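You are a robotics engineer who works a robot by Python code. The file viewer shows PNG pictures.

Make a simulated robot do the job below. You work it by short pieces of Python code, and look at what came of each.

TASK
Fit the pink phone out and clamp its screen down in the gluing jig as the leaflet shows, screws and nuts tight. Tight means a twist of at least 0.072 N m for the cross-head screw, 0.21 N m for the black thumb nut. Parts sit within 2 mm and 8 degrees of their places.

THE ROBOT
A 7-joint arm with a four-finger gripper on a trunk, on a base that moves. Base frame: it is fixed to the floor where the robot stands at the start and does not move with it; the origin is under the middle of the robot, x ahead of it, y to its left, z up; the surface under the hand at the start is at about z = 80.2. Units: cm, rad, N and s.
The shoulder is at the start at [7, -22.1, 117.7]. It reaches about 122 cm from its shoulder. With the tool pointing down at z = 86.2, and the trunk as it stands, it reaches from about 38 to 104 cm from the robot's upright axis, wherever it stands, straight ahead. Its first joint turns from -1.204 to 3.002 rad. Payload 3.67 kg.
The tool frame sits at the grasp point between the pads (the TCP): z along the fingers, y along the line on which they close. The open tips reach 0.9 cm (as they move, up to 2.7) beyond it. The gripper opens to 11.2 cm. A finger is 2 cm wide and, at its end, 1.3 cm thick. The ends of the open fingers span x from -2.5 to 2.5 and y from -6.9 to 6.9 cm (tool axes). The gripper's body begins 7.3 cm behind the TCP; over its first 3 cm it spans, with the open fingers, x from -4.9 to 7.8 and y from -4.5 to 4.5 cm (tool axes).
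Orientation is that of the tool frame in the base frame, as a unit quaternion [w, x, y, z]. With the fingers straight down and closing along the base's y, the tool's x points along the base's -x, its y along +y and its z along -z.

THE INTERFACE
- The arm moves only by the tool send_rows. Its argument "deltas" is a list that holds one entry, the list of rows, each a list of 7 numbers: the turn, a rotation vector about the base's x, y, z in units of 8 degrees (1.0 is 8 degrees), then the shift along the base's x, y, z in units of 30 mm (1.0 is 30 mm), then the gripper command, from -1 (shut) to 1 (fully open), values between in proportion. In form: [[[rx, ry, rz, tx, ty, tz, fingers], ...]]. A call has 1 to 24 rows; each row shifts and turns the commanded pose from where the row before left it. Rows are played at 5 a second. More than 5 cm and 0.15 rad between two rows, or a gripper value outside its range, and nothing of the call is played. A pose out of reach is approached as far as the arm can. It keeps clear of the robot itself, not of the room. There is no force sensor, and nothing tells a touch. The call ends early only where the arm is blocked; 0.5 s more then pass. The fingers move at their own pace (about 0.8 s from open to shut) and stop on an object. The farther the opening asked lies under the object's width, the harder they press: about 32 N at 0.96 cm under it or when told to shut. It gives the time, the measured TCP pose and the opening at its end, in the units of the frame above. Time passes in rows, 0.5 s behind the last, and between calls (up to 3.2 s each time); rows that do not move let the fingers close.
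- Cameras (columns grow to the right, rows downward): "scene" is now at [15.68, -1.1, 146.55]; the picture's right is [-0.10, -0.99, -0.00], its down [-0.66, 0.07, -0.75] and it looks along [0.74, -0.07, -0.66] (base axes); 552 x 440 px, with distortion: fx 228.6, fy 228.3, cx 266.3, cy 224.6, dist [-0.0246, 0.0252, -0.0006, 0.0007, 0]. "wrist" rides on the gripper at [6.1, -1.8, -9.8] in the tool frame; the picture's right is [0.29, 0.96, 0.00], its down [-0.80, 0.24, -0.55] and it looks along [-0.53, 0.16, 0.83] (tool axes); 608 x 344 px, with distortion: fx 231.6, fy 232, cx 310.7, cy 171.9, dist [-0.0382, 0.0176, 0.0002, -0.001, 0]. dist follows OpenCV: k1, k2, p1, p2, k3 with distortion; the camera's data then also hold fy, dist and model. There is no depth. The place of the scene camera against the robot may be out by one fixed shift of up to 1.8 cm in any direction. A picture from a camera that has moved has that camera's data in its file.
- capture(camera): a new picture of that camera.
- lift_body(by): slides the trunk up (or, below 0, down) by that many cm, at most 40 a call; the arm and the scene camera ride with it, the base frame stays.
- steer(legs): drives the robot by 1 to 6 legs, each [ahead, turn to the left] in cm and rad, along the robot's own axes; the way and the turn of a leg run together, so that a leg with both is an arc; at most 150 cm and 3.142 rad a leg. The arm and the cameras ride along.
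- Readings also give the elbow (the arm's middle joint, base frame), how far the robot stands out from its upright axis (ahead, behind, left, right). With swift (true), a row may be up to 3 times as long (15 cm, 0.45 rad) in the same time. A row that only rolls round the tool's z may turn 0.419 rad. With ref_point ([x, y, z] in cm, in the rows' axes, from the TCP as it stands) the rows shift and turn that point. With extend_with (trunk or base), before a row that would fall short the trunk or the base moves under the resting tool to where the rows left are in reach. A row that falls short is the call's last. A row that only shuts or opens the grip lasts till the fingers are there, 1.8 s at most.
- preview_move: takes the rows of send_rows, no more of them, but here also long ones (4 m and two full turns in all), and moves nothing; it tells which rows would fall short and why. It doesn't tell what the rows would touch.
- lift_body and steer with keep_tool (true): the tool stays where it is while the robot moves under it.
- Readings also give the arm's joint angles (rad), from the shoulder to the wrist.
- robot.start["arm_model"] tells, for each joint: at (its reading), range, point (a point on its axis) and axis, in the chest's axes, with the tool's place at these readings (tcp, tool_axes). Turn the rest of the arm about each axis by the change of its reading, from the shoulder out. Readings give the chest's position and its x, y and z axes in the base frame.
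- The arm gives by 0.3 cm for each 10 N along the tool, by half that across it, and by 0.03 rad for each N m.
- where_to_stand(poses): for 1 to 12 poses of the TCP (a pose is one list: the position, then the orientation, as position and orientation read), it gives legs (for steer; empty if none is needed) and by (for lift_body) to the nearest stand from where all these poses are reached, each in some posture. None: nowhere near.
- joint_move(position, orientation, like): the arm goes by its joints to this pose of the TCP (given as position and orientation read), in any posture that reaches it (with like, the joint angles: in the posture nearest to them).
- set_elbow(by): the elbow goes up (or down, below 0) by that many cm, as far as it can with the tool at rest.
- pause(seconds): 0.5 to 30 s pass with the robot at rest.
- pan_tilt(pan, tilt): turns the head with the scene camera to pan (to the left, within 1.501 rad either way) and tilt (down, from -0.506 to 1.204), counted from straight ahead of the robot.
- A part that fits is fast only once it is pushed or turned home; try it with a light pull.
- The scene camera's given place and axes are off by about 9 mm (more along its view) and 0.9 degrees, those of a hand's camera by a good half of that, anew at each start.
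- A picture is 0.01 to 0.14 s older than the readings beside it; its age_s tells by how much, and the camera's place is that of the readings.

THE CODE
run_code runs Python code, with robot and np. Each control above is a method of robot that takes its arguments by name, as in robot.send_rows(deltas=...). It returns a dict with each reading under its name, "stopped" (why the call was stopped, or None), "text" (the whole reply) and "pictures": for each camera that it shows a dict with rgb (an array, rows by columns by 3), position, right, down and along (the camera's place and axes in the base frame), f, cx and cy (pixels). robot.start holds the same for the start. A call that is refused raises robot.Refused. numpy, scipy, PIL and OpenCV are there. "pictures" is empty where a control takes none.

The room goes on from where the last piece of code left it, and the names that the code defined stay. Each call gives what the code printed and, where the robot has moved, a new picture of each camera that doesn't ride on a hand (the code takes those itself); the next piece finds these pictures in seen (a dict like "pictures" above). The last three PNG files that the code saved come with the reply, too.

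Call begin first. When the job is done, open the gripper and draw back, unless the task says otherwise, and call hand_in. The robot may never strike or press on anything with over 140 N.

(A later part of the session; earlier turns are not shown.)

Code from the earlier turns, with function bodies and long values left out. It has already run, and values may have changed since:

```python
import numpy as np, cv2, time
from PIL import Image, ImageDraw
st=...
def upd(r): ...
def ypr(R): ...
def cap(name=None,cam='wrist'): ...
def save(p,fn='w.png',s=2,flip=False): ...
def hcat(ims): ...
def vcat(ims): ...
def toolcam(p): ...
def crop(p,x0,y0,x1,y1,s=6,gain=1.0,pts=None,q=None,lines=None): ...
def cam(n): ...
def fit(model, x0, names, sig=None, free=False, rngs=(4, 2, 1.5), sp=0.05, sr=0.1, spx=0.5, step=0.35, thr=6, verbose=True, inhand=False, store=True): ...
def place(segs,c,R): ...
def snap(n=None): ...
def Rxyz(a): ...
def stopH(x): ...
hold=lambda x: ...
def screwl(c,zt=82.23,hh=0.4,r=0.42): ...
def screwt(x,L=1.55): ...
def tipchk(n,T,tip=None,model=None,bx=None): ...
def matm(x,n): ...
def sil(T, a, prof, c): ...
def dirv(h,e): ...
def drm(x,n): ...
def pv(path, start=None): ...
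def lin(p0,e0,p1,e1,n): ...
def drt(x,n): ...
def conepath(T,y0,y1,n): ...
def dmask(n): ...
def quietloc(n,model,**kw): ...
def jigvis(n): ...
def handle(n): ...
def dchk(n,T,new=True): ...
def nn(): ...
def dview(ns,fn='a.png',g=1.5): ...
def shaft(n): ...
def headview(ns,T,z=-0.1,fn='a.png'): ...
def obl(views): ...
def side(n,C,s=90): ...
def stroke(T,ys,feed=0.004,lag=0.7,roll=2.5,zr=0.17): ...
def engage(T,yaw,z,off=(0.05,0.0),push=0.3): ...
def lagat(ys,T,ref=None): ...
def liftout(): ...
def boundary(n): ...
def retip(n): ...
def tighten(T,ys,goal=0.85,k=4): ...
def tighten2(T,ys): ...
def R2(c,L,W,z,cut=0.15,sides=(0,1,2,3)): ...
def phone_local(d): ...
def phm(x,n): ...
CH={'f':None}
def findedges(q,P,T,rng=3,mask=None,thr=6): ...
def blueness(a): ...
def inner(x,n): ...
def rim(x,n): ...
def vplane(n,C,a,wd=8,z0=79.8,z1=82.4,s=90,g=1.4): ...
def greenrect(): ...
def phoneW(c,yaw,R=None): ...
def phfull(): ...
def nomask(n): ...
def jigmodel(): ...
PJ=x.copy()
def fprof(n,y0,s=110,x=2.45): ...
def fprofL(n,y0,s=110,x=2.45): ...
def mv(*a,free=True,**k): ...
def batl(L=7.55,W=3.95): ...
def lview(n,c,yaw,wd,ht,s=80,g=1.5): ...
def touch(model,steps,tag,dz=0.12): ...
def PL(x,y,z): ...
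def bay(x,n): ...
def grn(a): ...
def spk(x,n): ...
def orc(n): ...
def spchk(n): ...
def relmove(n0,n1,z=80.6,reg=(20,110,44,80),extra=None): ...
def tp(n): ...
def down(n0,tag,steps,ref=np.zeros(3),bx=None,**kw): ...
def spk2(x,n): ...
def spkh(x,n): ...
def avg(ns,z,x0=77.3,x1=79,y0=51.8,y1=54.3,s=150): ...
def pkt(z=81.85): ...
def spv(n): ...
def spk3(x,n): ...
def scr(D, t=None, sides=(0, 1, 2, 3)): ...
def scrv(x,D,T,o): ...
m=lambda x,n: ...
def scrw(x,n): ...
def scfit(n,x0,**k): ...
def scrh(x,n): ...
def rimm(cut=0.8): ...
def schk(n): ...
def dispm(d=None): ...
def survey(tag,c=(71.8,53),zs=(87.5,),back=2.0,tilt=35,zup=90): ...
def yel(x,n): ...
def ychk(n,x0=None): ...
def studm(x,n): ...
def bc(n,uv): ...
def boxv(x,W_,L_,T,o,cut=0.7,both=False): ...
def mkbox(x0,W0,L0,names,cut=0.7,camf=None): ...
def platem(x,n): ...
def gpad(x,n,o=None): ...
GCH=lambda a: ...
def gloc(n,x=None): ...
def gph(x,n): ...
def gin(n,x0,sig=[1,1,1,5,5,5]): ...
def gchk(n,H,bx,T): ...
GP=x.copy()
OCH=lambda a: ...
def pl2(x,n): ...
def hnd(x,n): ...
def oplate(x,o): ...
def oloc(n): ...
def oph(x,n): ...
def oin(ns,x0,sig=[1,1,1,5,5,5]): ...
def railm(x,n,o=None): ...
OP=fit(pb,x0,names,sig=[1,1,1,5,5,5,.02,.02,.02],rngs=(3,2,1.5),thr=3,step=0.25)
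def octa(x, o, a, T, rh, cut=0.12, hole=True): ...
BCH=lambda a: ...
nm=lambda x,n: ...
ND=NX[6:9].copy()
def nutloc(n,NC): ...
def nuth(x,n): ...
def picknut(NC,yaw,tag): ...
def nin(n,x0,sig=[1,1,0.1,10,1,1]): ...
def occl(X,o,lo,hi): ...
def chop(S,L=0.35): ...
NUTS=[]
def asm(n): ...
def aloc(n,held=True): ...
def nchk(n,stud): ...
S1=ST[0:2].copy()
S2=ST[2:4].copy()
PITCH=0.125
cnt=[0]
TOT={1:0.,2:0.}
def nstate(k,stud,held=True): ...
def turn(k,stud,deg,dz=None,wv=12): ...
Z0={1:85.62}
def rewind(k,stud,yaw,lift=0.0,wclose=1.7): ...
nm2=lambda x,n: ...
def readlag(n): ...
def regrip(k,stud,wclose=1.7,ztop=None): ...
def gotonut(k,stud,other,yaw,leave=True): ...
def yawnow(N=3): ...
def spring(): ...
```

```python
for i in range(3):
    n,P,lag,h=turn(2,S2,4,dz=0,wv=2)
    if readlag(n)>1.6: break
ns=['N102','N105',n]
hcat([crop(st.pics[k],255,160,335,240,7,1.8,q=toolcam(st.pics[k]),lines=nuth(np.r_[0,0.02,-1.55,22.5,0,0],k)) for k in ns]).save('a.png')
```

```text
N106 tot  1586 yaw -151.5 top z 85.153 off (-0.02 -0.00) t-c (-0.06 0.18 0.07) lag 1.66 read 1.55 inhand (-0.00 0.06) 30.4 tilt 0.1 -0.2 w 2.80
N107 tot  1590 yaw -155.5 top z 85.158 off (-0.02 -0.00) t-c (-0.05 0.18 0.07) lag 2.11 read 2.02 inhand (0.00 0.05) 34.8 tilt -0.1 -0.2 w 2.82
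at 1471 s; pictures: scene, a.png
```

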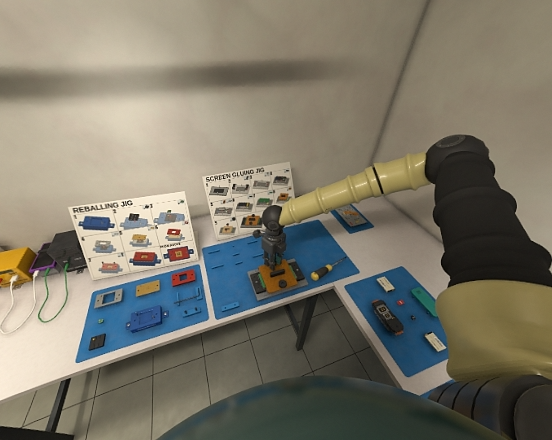

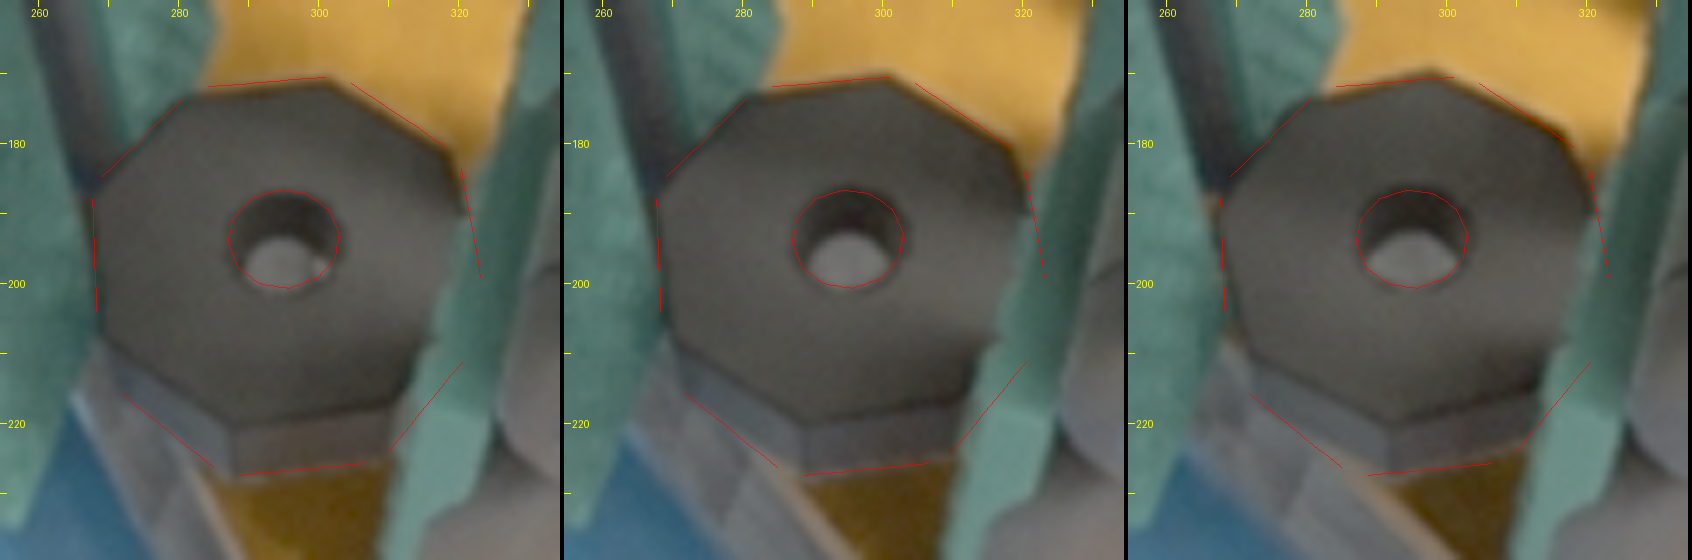

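```python
Z0[1]=85.12+PITCH*TOT[1]/360
gotonut(1,S1,S2,-40)
for i in range(30):
    n,P,lag,h=turn(1,S1,4,dz=0,wv=2)
    if readlag(n)>1.45 or h[3]>31: break
```

```text
hover off [-0.15   0.011] 3.191630385229061
  open: nut top [71.824 47.836 85.128] nut yaw rel 1.2 hand off [ 0.057 -0.036] z above top 1.57
N111 tot  1530 yaw  -40.0 top z 85.136 off (-0.03 -0.01) t-c (0.00 0.10 0.00) lag -0.01 read -0.12 inhand (-0.01 -0.05) 23.5 tilt -0.2 -0.0 w 2.85
N112 tot  1534 yaw  -44.0 top z 85.133 off (-0.03 -0.01) t-c (-0.03 0.06 -0.00) lag 0.88 read 0.81 inhand (-0.01 0.00) 25.6 tilt -0.2 0.1 w 2.80
N113 tot  1538 yaw  -48.0 top z 85.141 off (-0.03 -0.02) t-c (-0.04 0.05 0.01) lag 0.95 read 0.77 inhand (-0.00 0.00) 25.8 tilt -0.2 -0.0 w 2.80
N114 tot  1542 yaw  -52.0 top z 85.141 off (-0.04 -0.01) t-c (-0.04 0.05 0.01) lag 0.97 read 0.82 inhand (-0.01 0.01) 26.0 tilt -0.1 -0.0 w 2.80
N115 tot  1546 yaw  -56.0 top z 85.138 off (-0.03 -0.01) t-c (-0.04 0.05 0.01) lag 0.96 read 0.82 inhand (-0.01 0.01) 26.0 tilt -0.1 -0.0 w 2.80
N116 tot  1550 yaw  -60.0 top z 85.144 off (-0.04 -0.02) t-c (-0.05 0.04 0.01) lag 0.95 read 0.81 inhand (-0.01 0.01) 26.2 tilt -0.1 -0.1 w 2.80
N117 tot  1554 yaw  -64.0 top z 85.149 off (-0.04 -0.02) t-c (-0.05 0.04 0.02) lag 1.01 read 0.74 inhand (-0.00 0.01) 26.2 tilt -0.1 -0.1 w 2.80
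N118 tot  1558 yaw  -68.0 top z 85.157 off (-0.04 -0.02) t-c (-0.05 0.04 0.02) lag 1.14 read 0.97 inhand (-0.01 0.01) 26.4 tilt -0.1 -0.1 w 2.80
N119 tot  1562 yaw  -72.0 top z 85.163 off (-0.04 -0.02) t-c (-0.05 0.04 0.03) lag 1.06 read 0.91 inhand (-0.01 0.01) 26.4 tilt -0.1 -0.1 w 2.80
N120 tot  1566 yaw  -76.0 top z 85.156 off (-0.04 -0.02) t-c (-0.06 0.03 0.02) lag 0.88 read 0.76 inhand (-0.01 0.02) 26.5 tilt -0.0 -0.1 w 2.80
N121 tot  1570 yaw  -80.0 top z 85.153 off (-0.05 -0.02) t-c (-0.07 0.04 0.02) lag 1.17 read 0.95 inhand (-0.01 0.02) 26.4 tilt 0.0 -0.1 w 2.80
N122 tot  1574 yaw  -84.0 top z 85.154 off (-0.05 -0.02) t-c (-0.07 0.04 0.02) lag 1.21 read 1.23 inhand (-0.02 0.02) 26.7 tilt -0.0 -0.1 w 2.80
N123 tot  1578 yaw  -88.0 top z 85.152 off (-0.06 -0.02) t-c (-0.09 0.04 0.02) lag 1.80 read 1.58 inhand (-0.02 0.03) 30.2 tilt -0.1 -0.1 w 2.80
at 1490 s; pictures: scene
```

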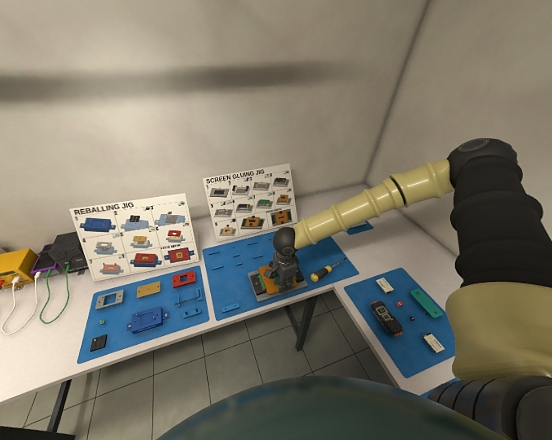

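```python
print('nut yaw held',(st.e[0]+lag+h[3])%45)
mv(w=3.7,hold=3,free=False,q=True,rtol=3,tol=0.9); mv(d=(0,0,4),v=1.5,free=False,q=True,tol=0.9); st.cp[2]=st.p[2]
mv(w=11.2,tilt=0,roll=0,hold=1,q=True); NUTS[:]=[S1,S2]
names=survey('F1',zs=(90.0,),back=3.0,zup=92.5)
mv(yaw=-180,q=True); mv(yaw=0,q=True); mv((71.8,50,94),tilt=-8,hold=1,q=True); snap('F14'); names+=['F14']
for n in names: aloc(n,held=False)
CH['f']=OCH
x0=OP.copy(); pb=mkbox(x0,12,12.8,names,cut=0.9)
x=fit(pb,x0,names,sig=[1,1,1,5,5,5,.02,.02,.02],rngs=(3,2,1.5),thr=3,step=0.25); CH['f']=None
for s_,y0 in ((S1,(-88+1.8+30.2)%45),(S2,(-155.5+2.1+34.8)%45)):
    fit(lambda x,n: octa(x[:6],cam(n)['position'],*ND),np.r_[s_,85.12,y0,0,0],names,sig=[1,1,1,10,3,3],rngs=(3,2,1.5),thr=3,step=0.12); print(y0)
vcat([hcat([crop(st.pics[n],140,130,450,320,3,1.4) for n in ns]) for ns in (names[:2],names[2:4])]).save('a.png')
crop(st.pics['F14'],130,100,470,320,4,1.3).save('b.png')
```

```text
nut yaw held 33.96135794675619
fit [71.808 53.029 83.427 -0.523  0.08   0.02  12.031 12.81   0.688] sd [0.002 0.003 0.005 0.036 0.036 0.032 0.007 0.008 0.009]
   F10 n 138 med 0.14 
   F11 n 133 med 0.21 
   F12 n 136 med 0.21 
   F13 n 130 med 0.18 
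   F14 n 122 med 0.24 
fit [71.826 47.855 85.118 34.199 -0.833 -0.025] sd [0.005 0.005 0.004 0.562 0.338 0.317]
   F10 n 76 med 0.23 
   F11 n 76 med 0.32 
   F12 n 76 med 0.27 
   F13 n 76 med 0.25 
   F14 n 74 med 0.14 
34.0
fit [71.814 58.249 85.115 15.647 -0.559  0.185] sd [0.005 0.005 0.004 0.66  0.331 0.335]
   F10 n 76 med 0.25 
   F11 n 76 med 0.27 
   F12 n 75 med 0.40 
   F13 n 76 med 0.31 
   F14 n 75 med 0.36 
16.39999999999999
at 1527 s; pictures: scene, a.png, b.png
```

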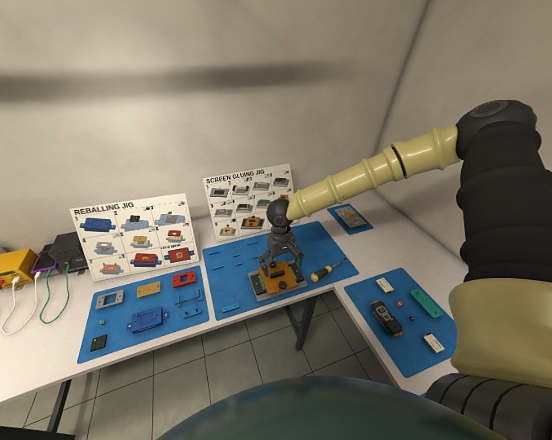

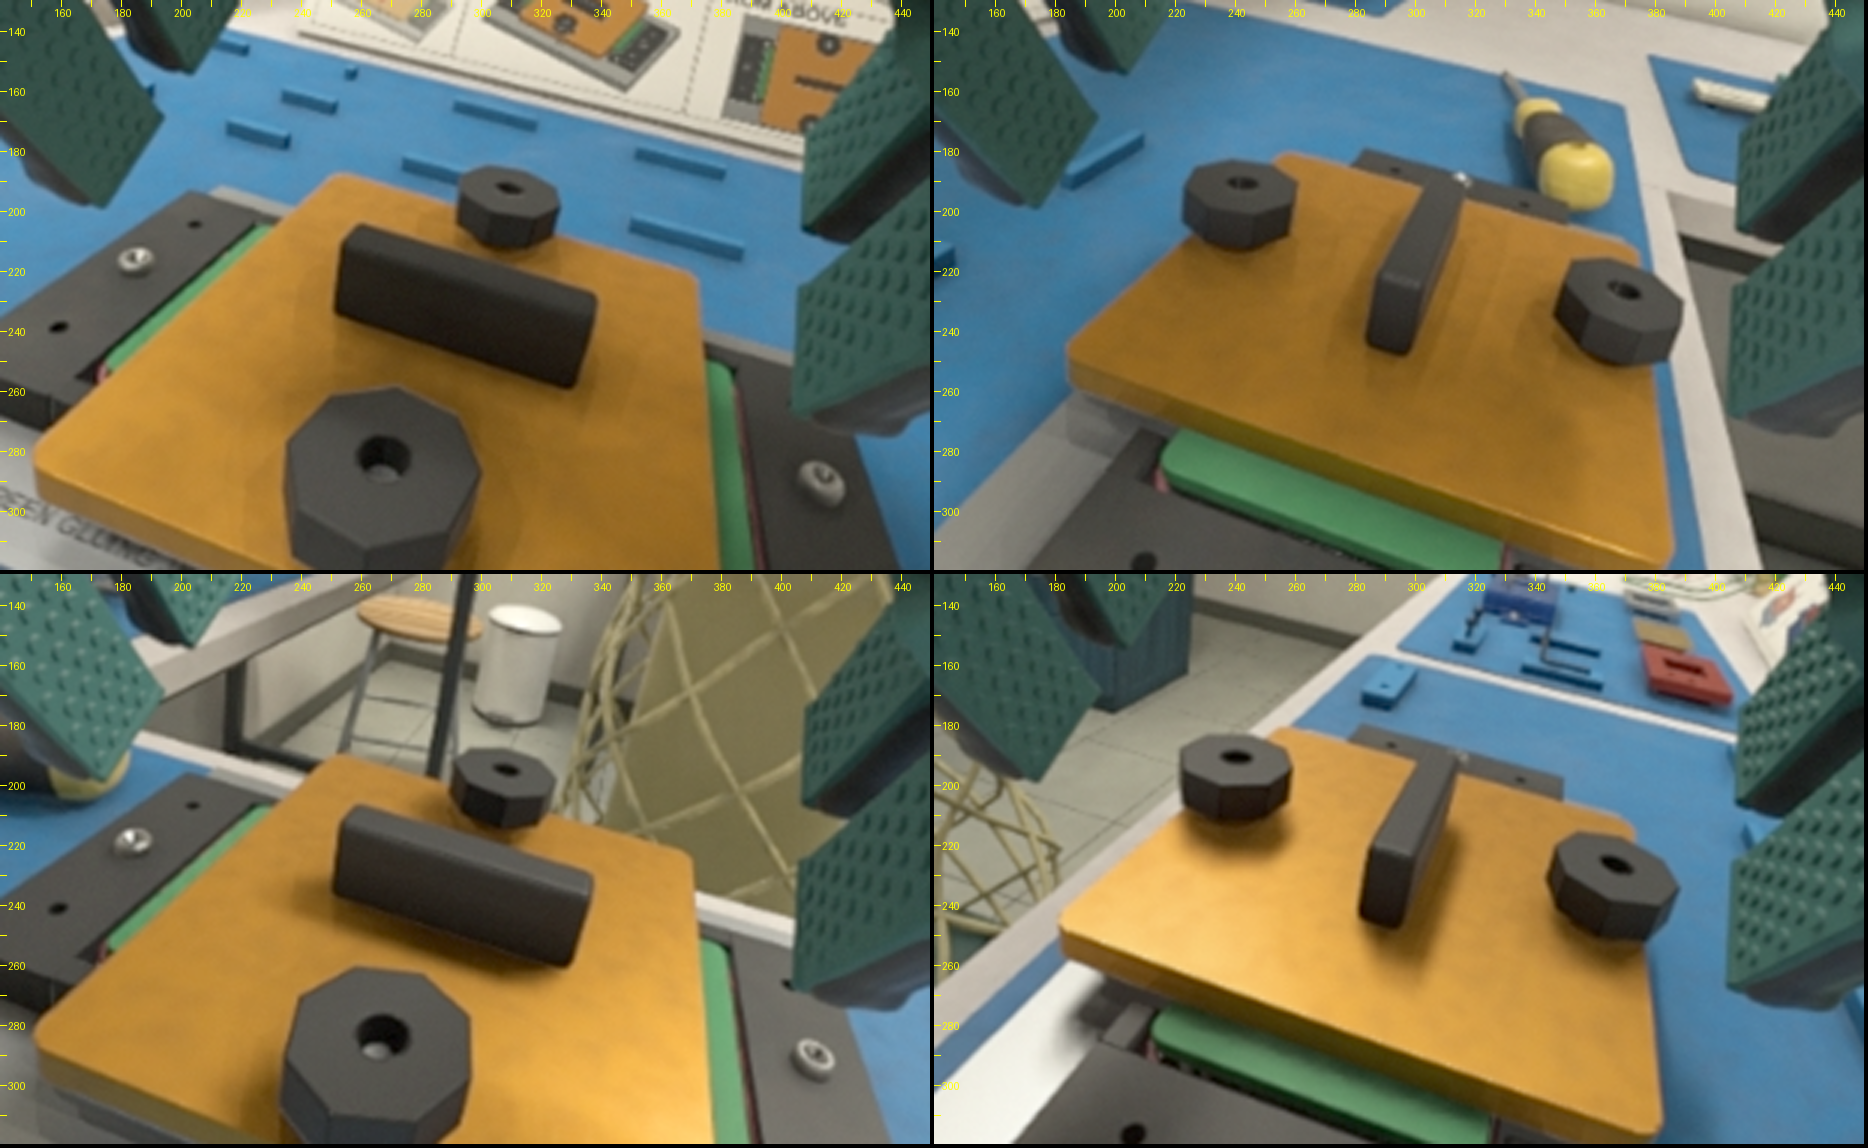

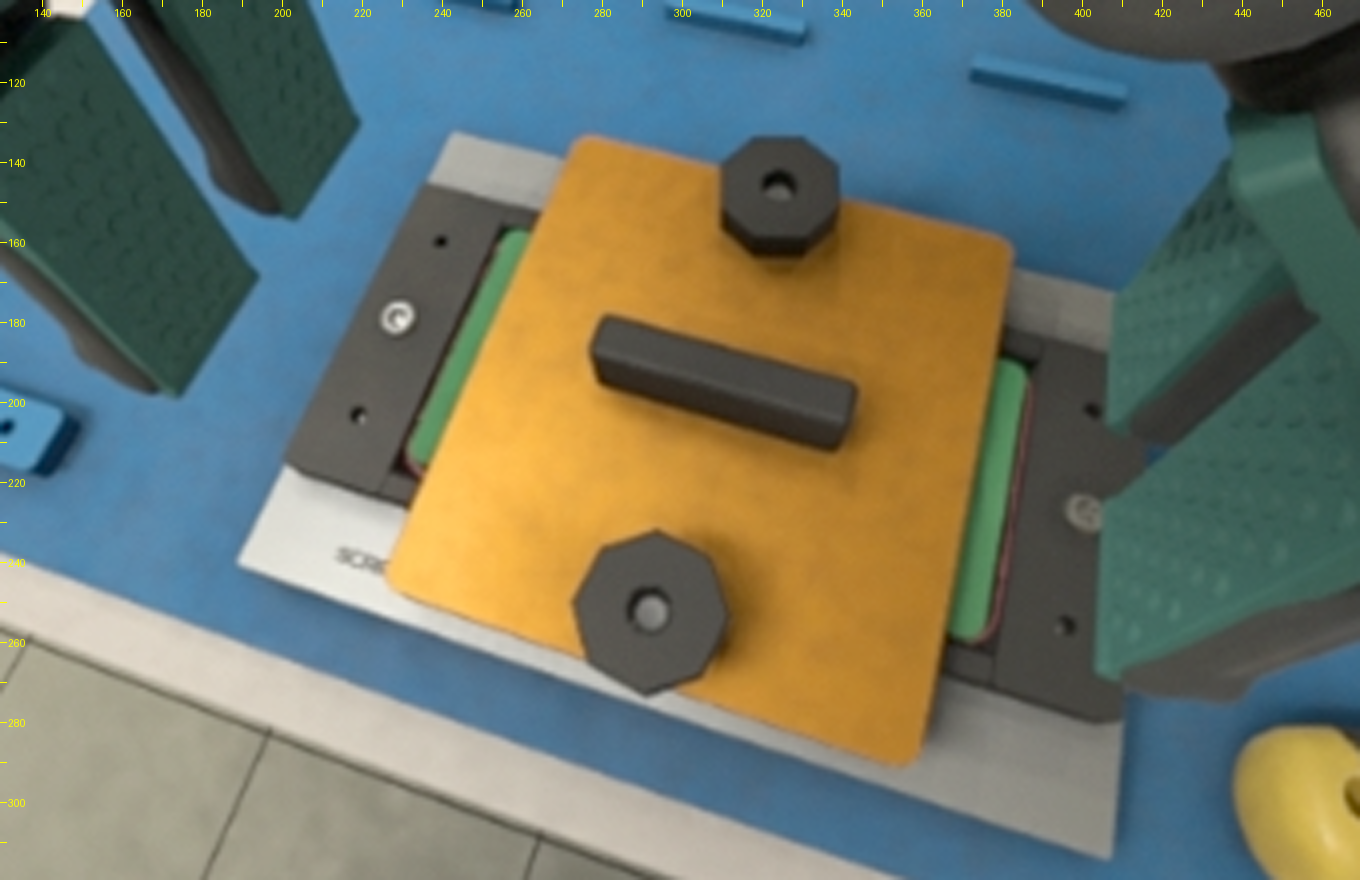

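```python
def padends(x,n):
    o=cam(n)['position']; S=chop(gpad(x,n),0.15); M=np.array([s.mean(0) for s in S]); c=OP[:3]
    k=~occl(M,o,[c[0]-6.2,c[1]-6.6,82.72],[c[0]+6.2,c[1]+6.6,83.6])&(abs(M[:,0]-c[0])>5.0)&~occl(M,o,[c[0]-3.15,c[1]-0.75,83.4],[c[0]+3.15,c[1]+0.75,85.75])
    return k
KP={n:padends(GP[:6],n) for n in names}; GD=GP[6:9]
KP={n:padends(GP[:6],n) for n in names}
def pe(x,n):
    o=cam(n)['position']; S,vis,R,c=boxv(GP[:6],GD[0],GD[1],GD[2],o); S=chop([s-np.array([0,0,GD[2]])*v for s,v in zip(S,vis)],0.15)
    S=place(S,x[:3],Rxyz(x[3:6])); return [s for s,k in zip(S,KP[n]) if k]
CH['f']=GCH
for n in names: st.pics[n].pop('mask',None)
x=fit(pe,GP[:6],names,sig=[1,1,.02,5,.1,.1],rngs=(3,2,1.5),thr=3,step=0.15); CH['f']=None; print('pad rel phone',x[:3]-PJ[:3],'before',GP[:4])
mv((68,53,93),tilt=0,q=True); mv(yaw=-90,q=True); mv((64.5,53,89.5),tilt=30,q=True); mv((64.5,53,88),tilt=58,hold=1,q=True); snap('F15')
crop(st.pics['F15'],170,160,430,300,6,1.5).save('a.png')
mv((66,52,95),tilt=0,q=True); mv((66,42,108),yaw=0,hold=2)
s=cap('end','scene'); a0=robot.start['pictures']['scene']['rgb']
hcat([Image.fromarray(a0).resize((828,660),Image.BICUBIC),Image.fromarray(s['rgb']).resize((828,660),Image.BICUBIC)]).save('b.png')
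snap('F16'); save(st.pics['F16'],'w.png',2,True)
```

```text
fit [ 71.814  53.042  82.674 -90.526  -0.107  -0.038] sd [0.003 0.016 0.006 0.087 0.046 0.088]
   F10 n 70 med 0.24 
   F11 n 37 med 0.14 
   F12 n 70 med 0.09 
   F13 n 30 med 1.58 
   F14 n 59 med 0.29 
pad rel phone [-0.027  0.021  0.467] before [ 71.815  53.06   82.687 -90.189]
 p [ 66.045  41.897 107.83 ] err [ 0.045 -0.103 -0.17 ] ypr [ 0.1  0.5 -0.3] rerr [ 0.5  -0.3   0.08] w 11.2 j [ 2.13  0.86  0.89  2.37  1.65  1.16 -1.77] t 1541.0
at 1541 s; pictures: scene, a.png, b.png, w.png
```

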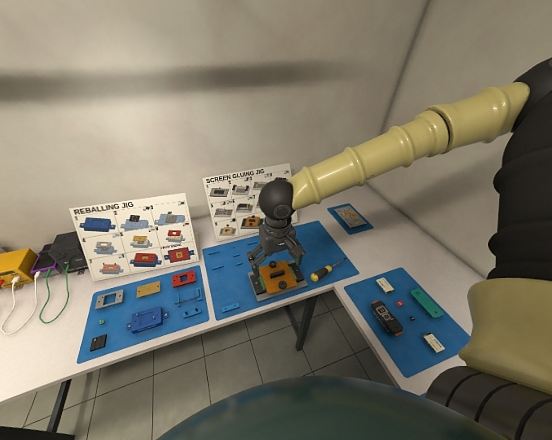

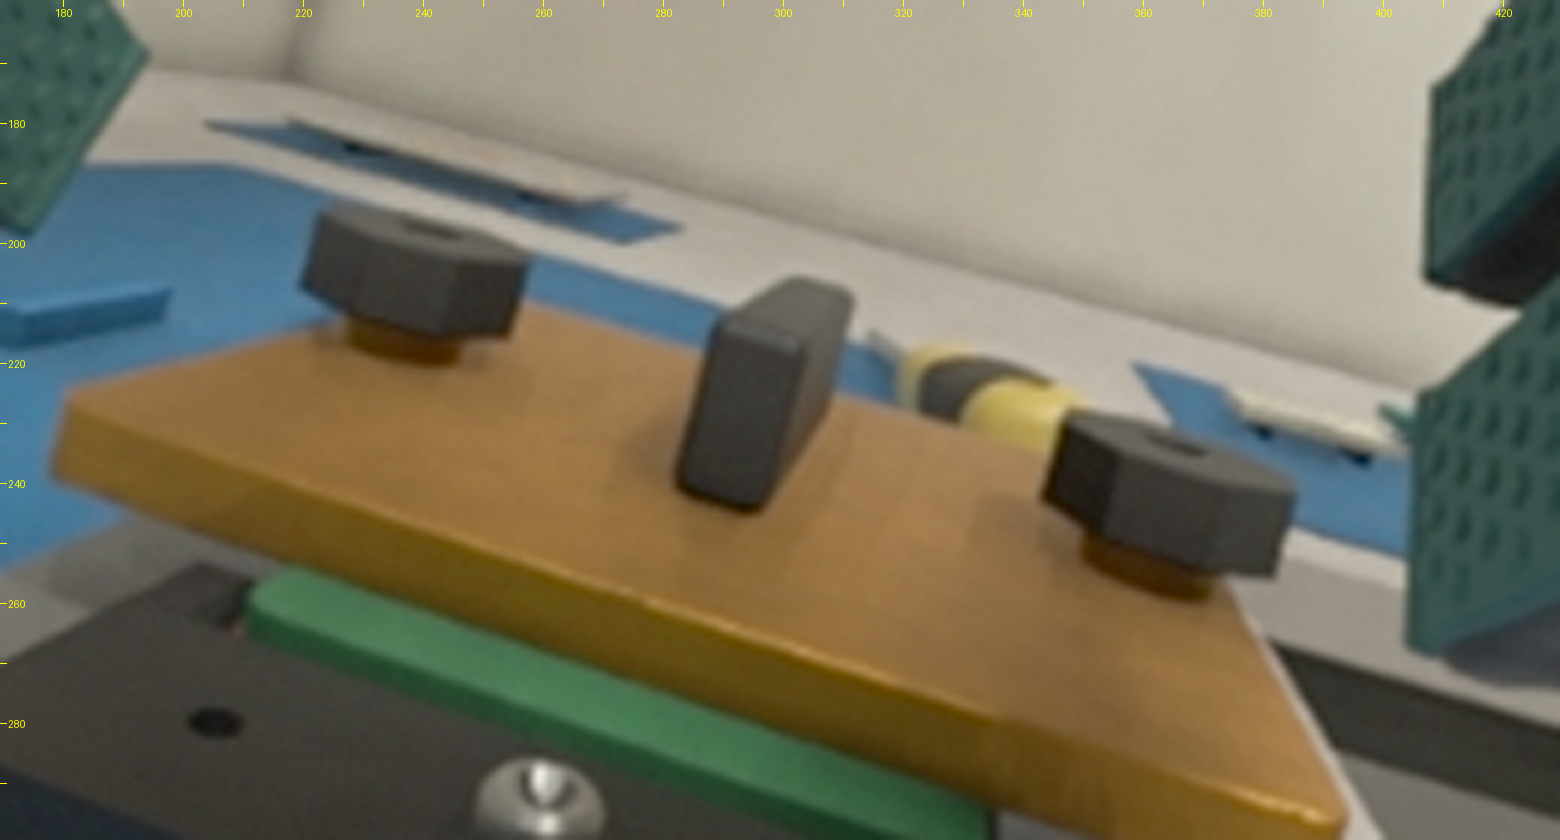

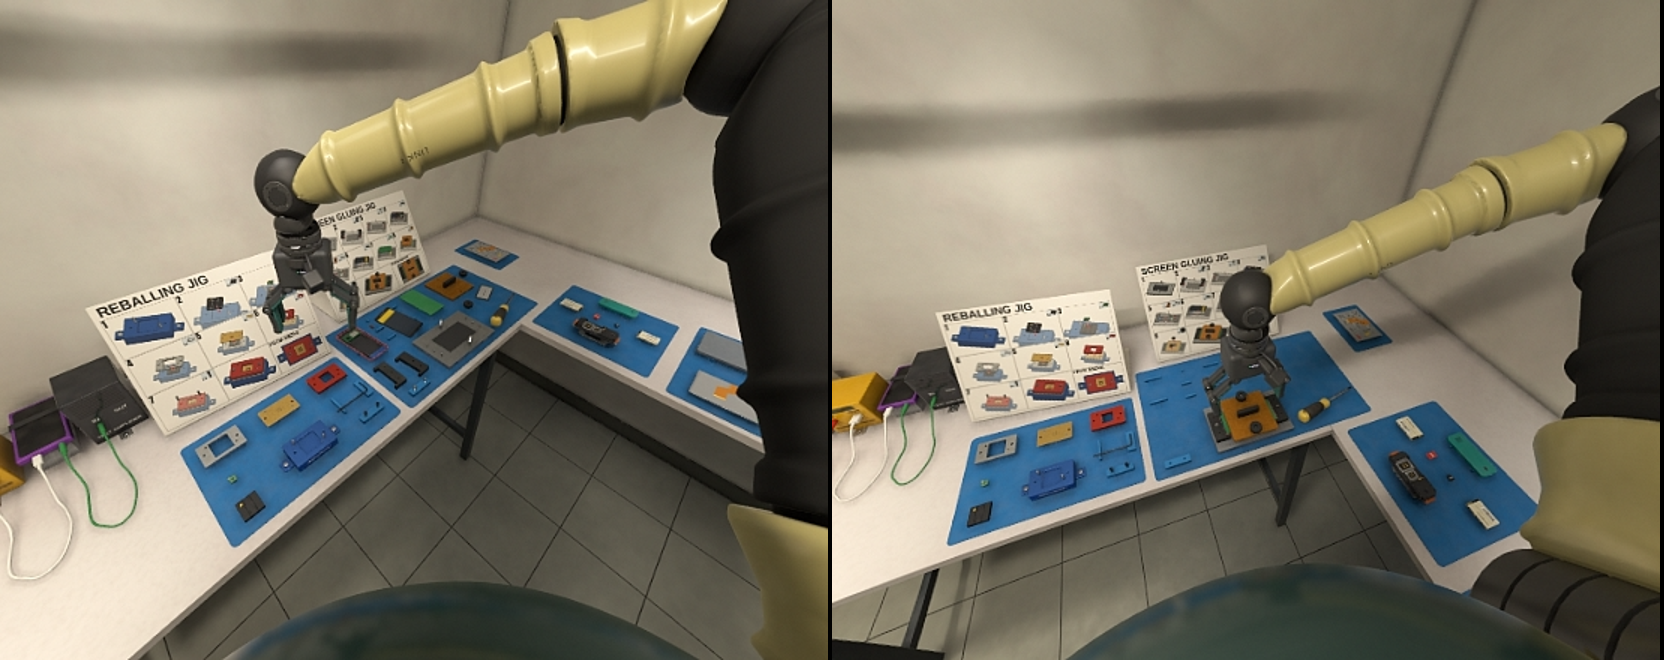

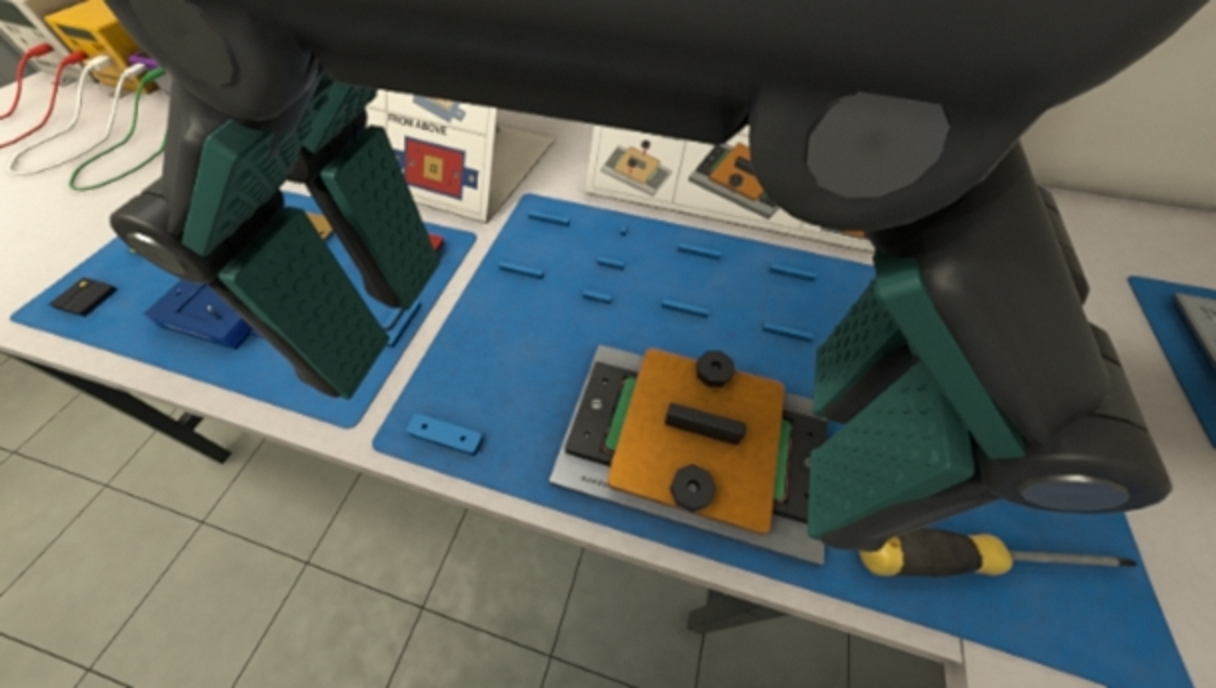

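Request:
hand_in()

```text
Handed in.
```

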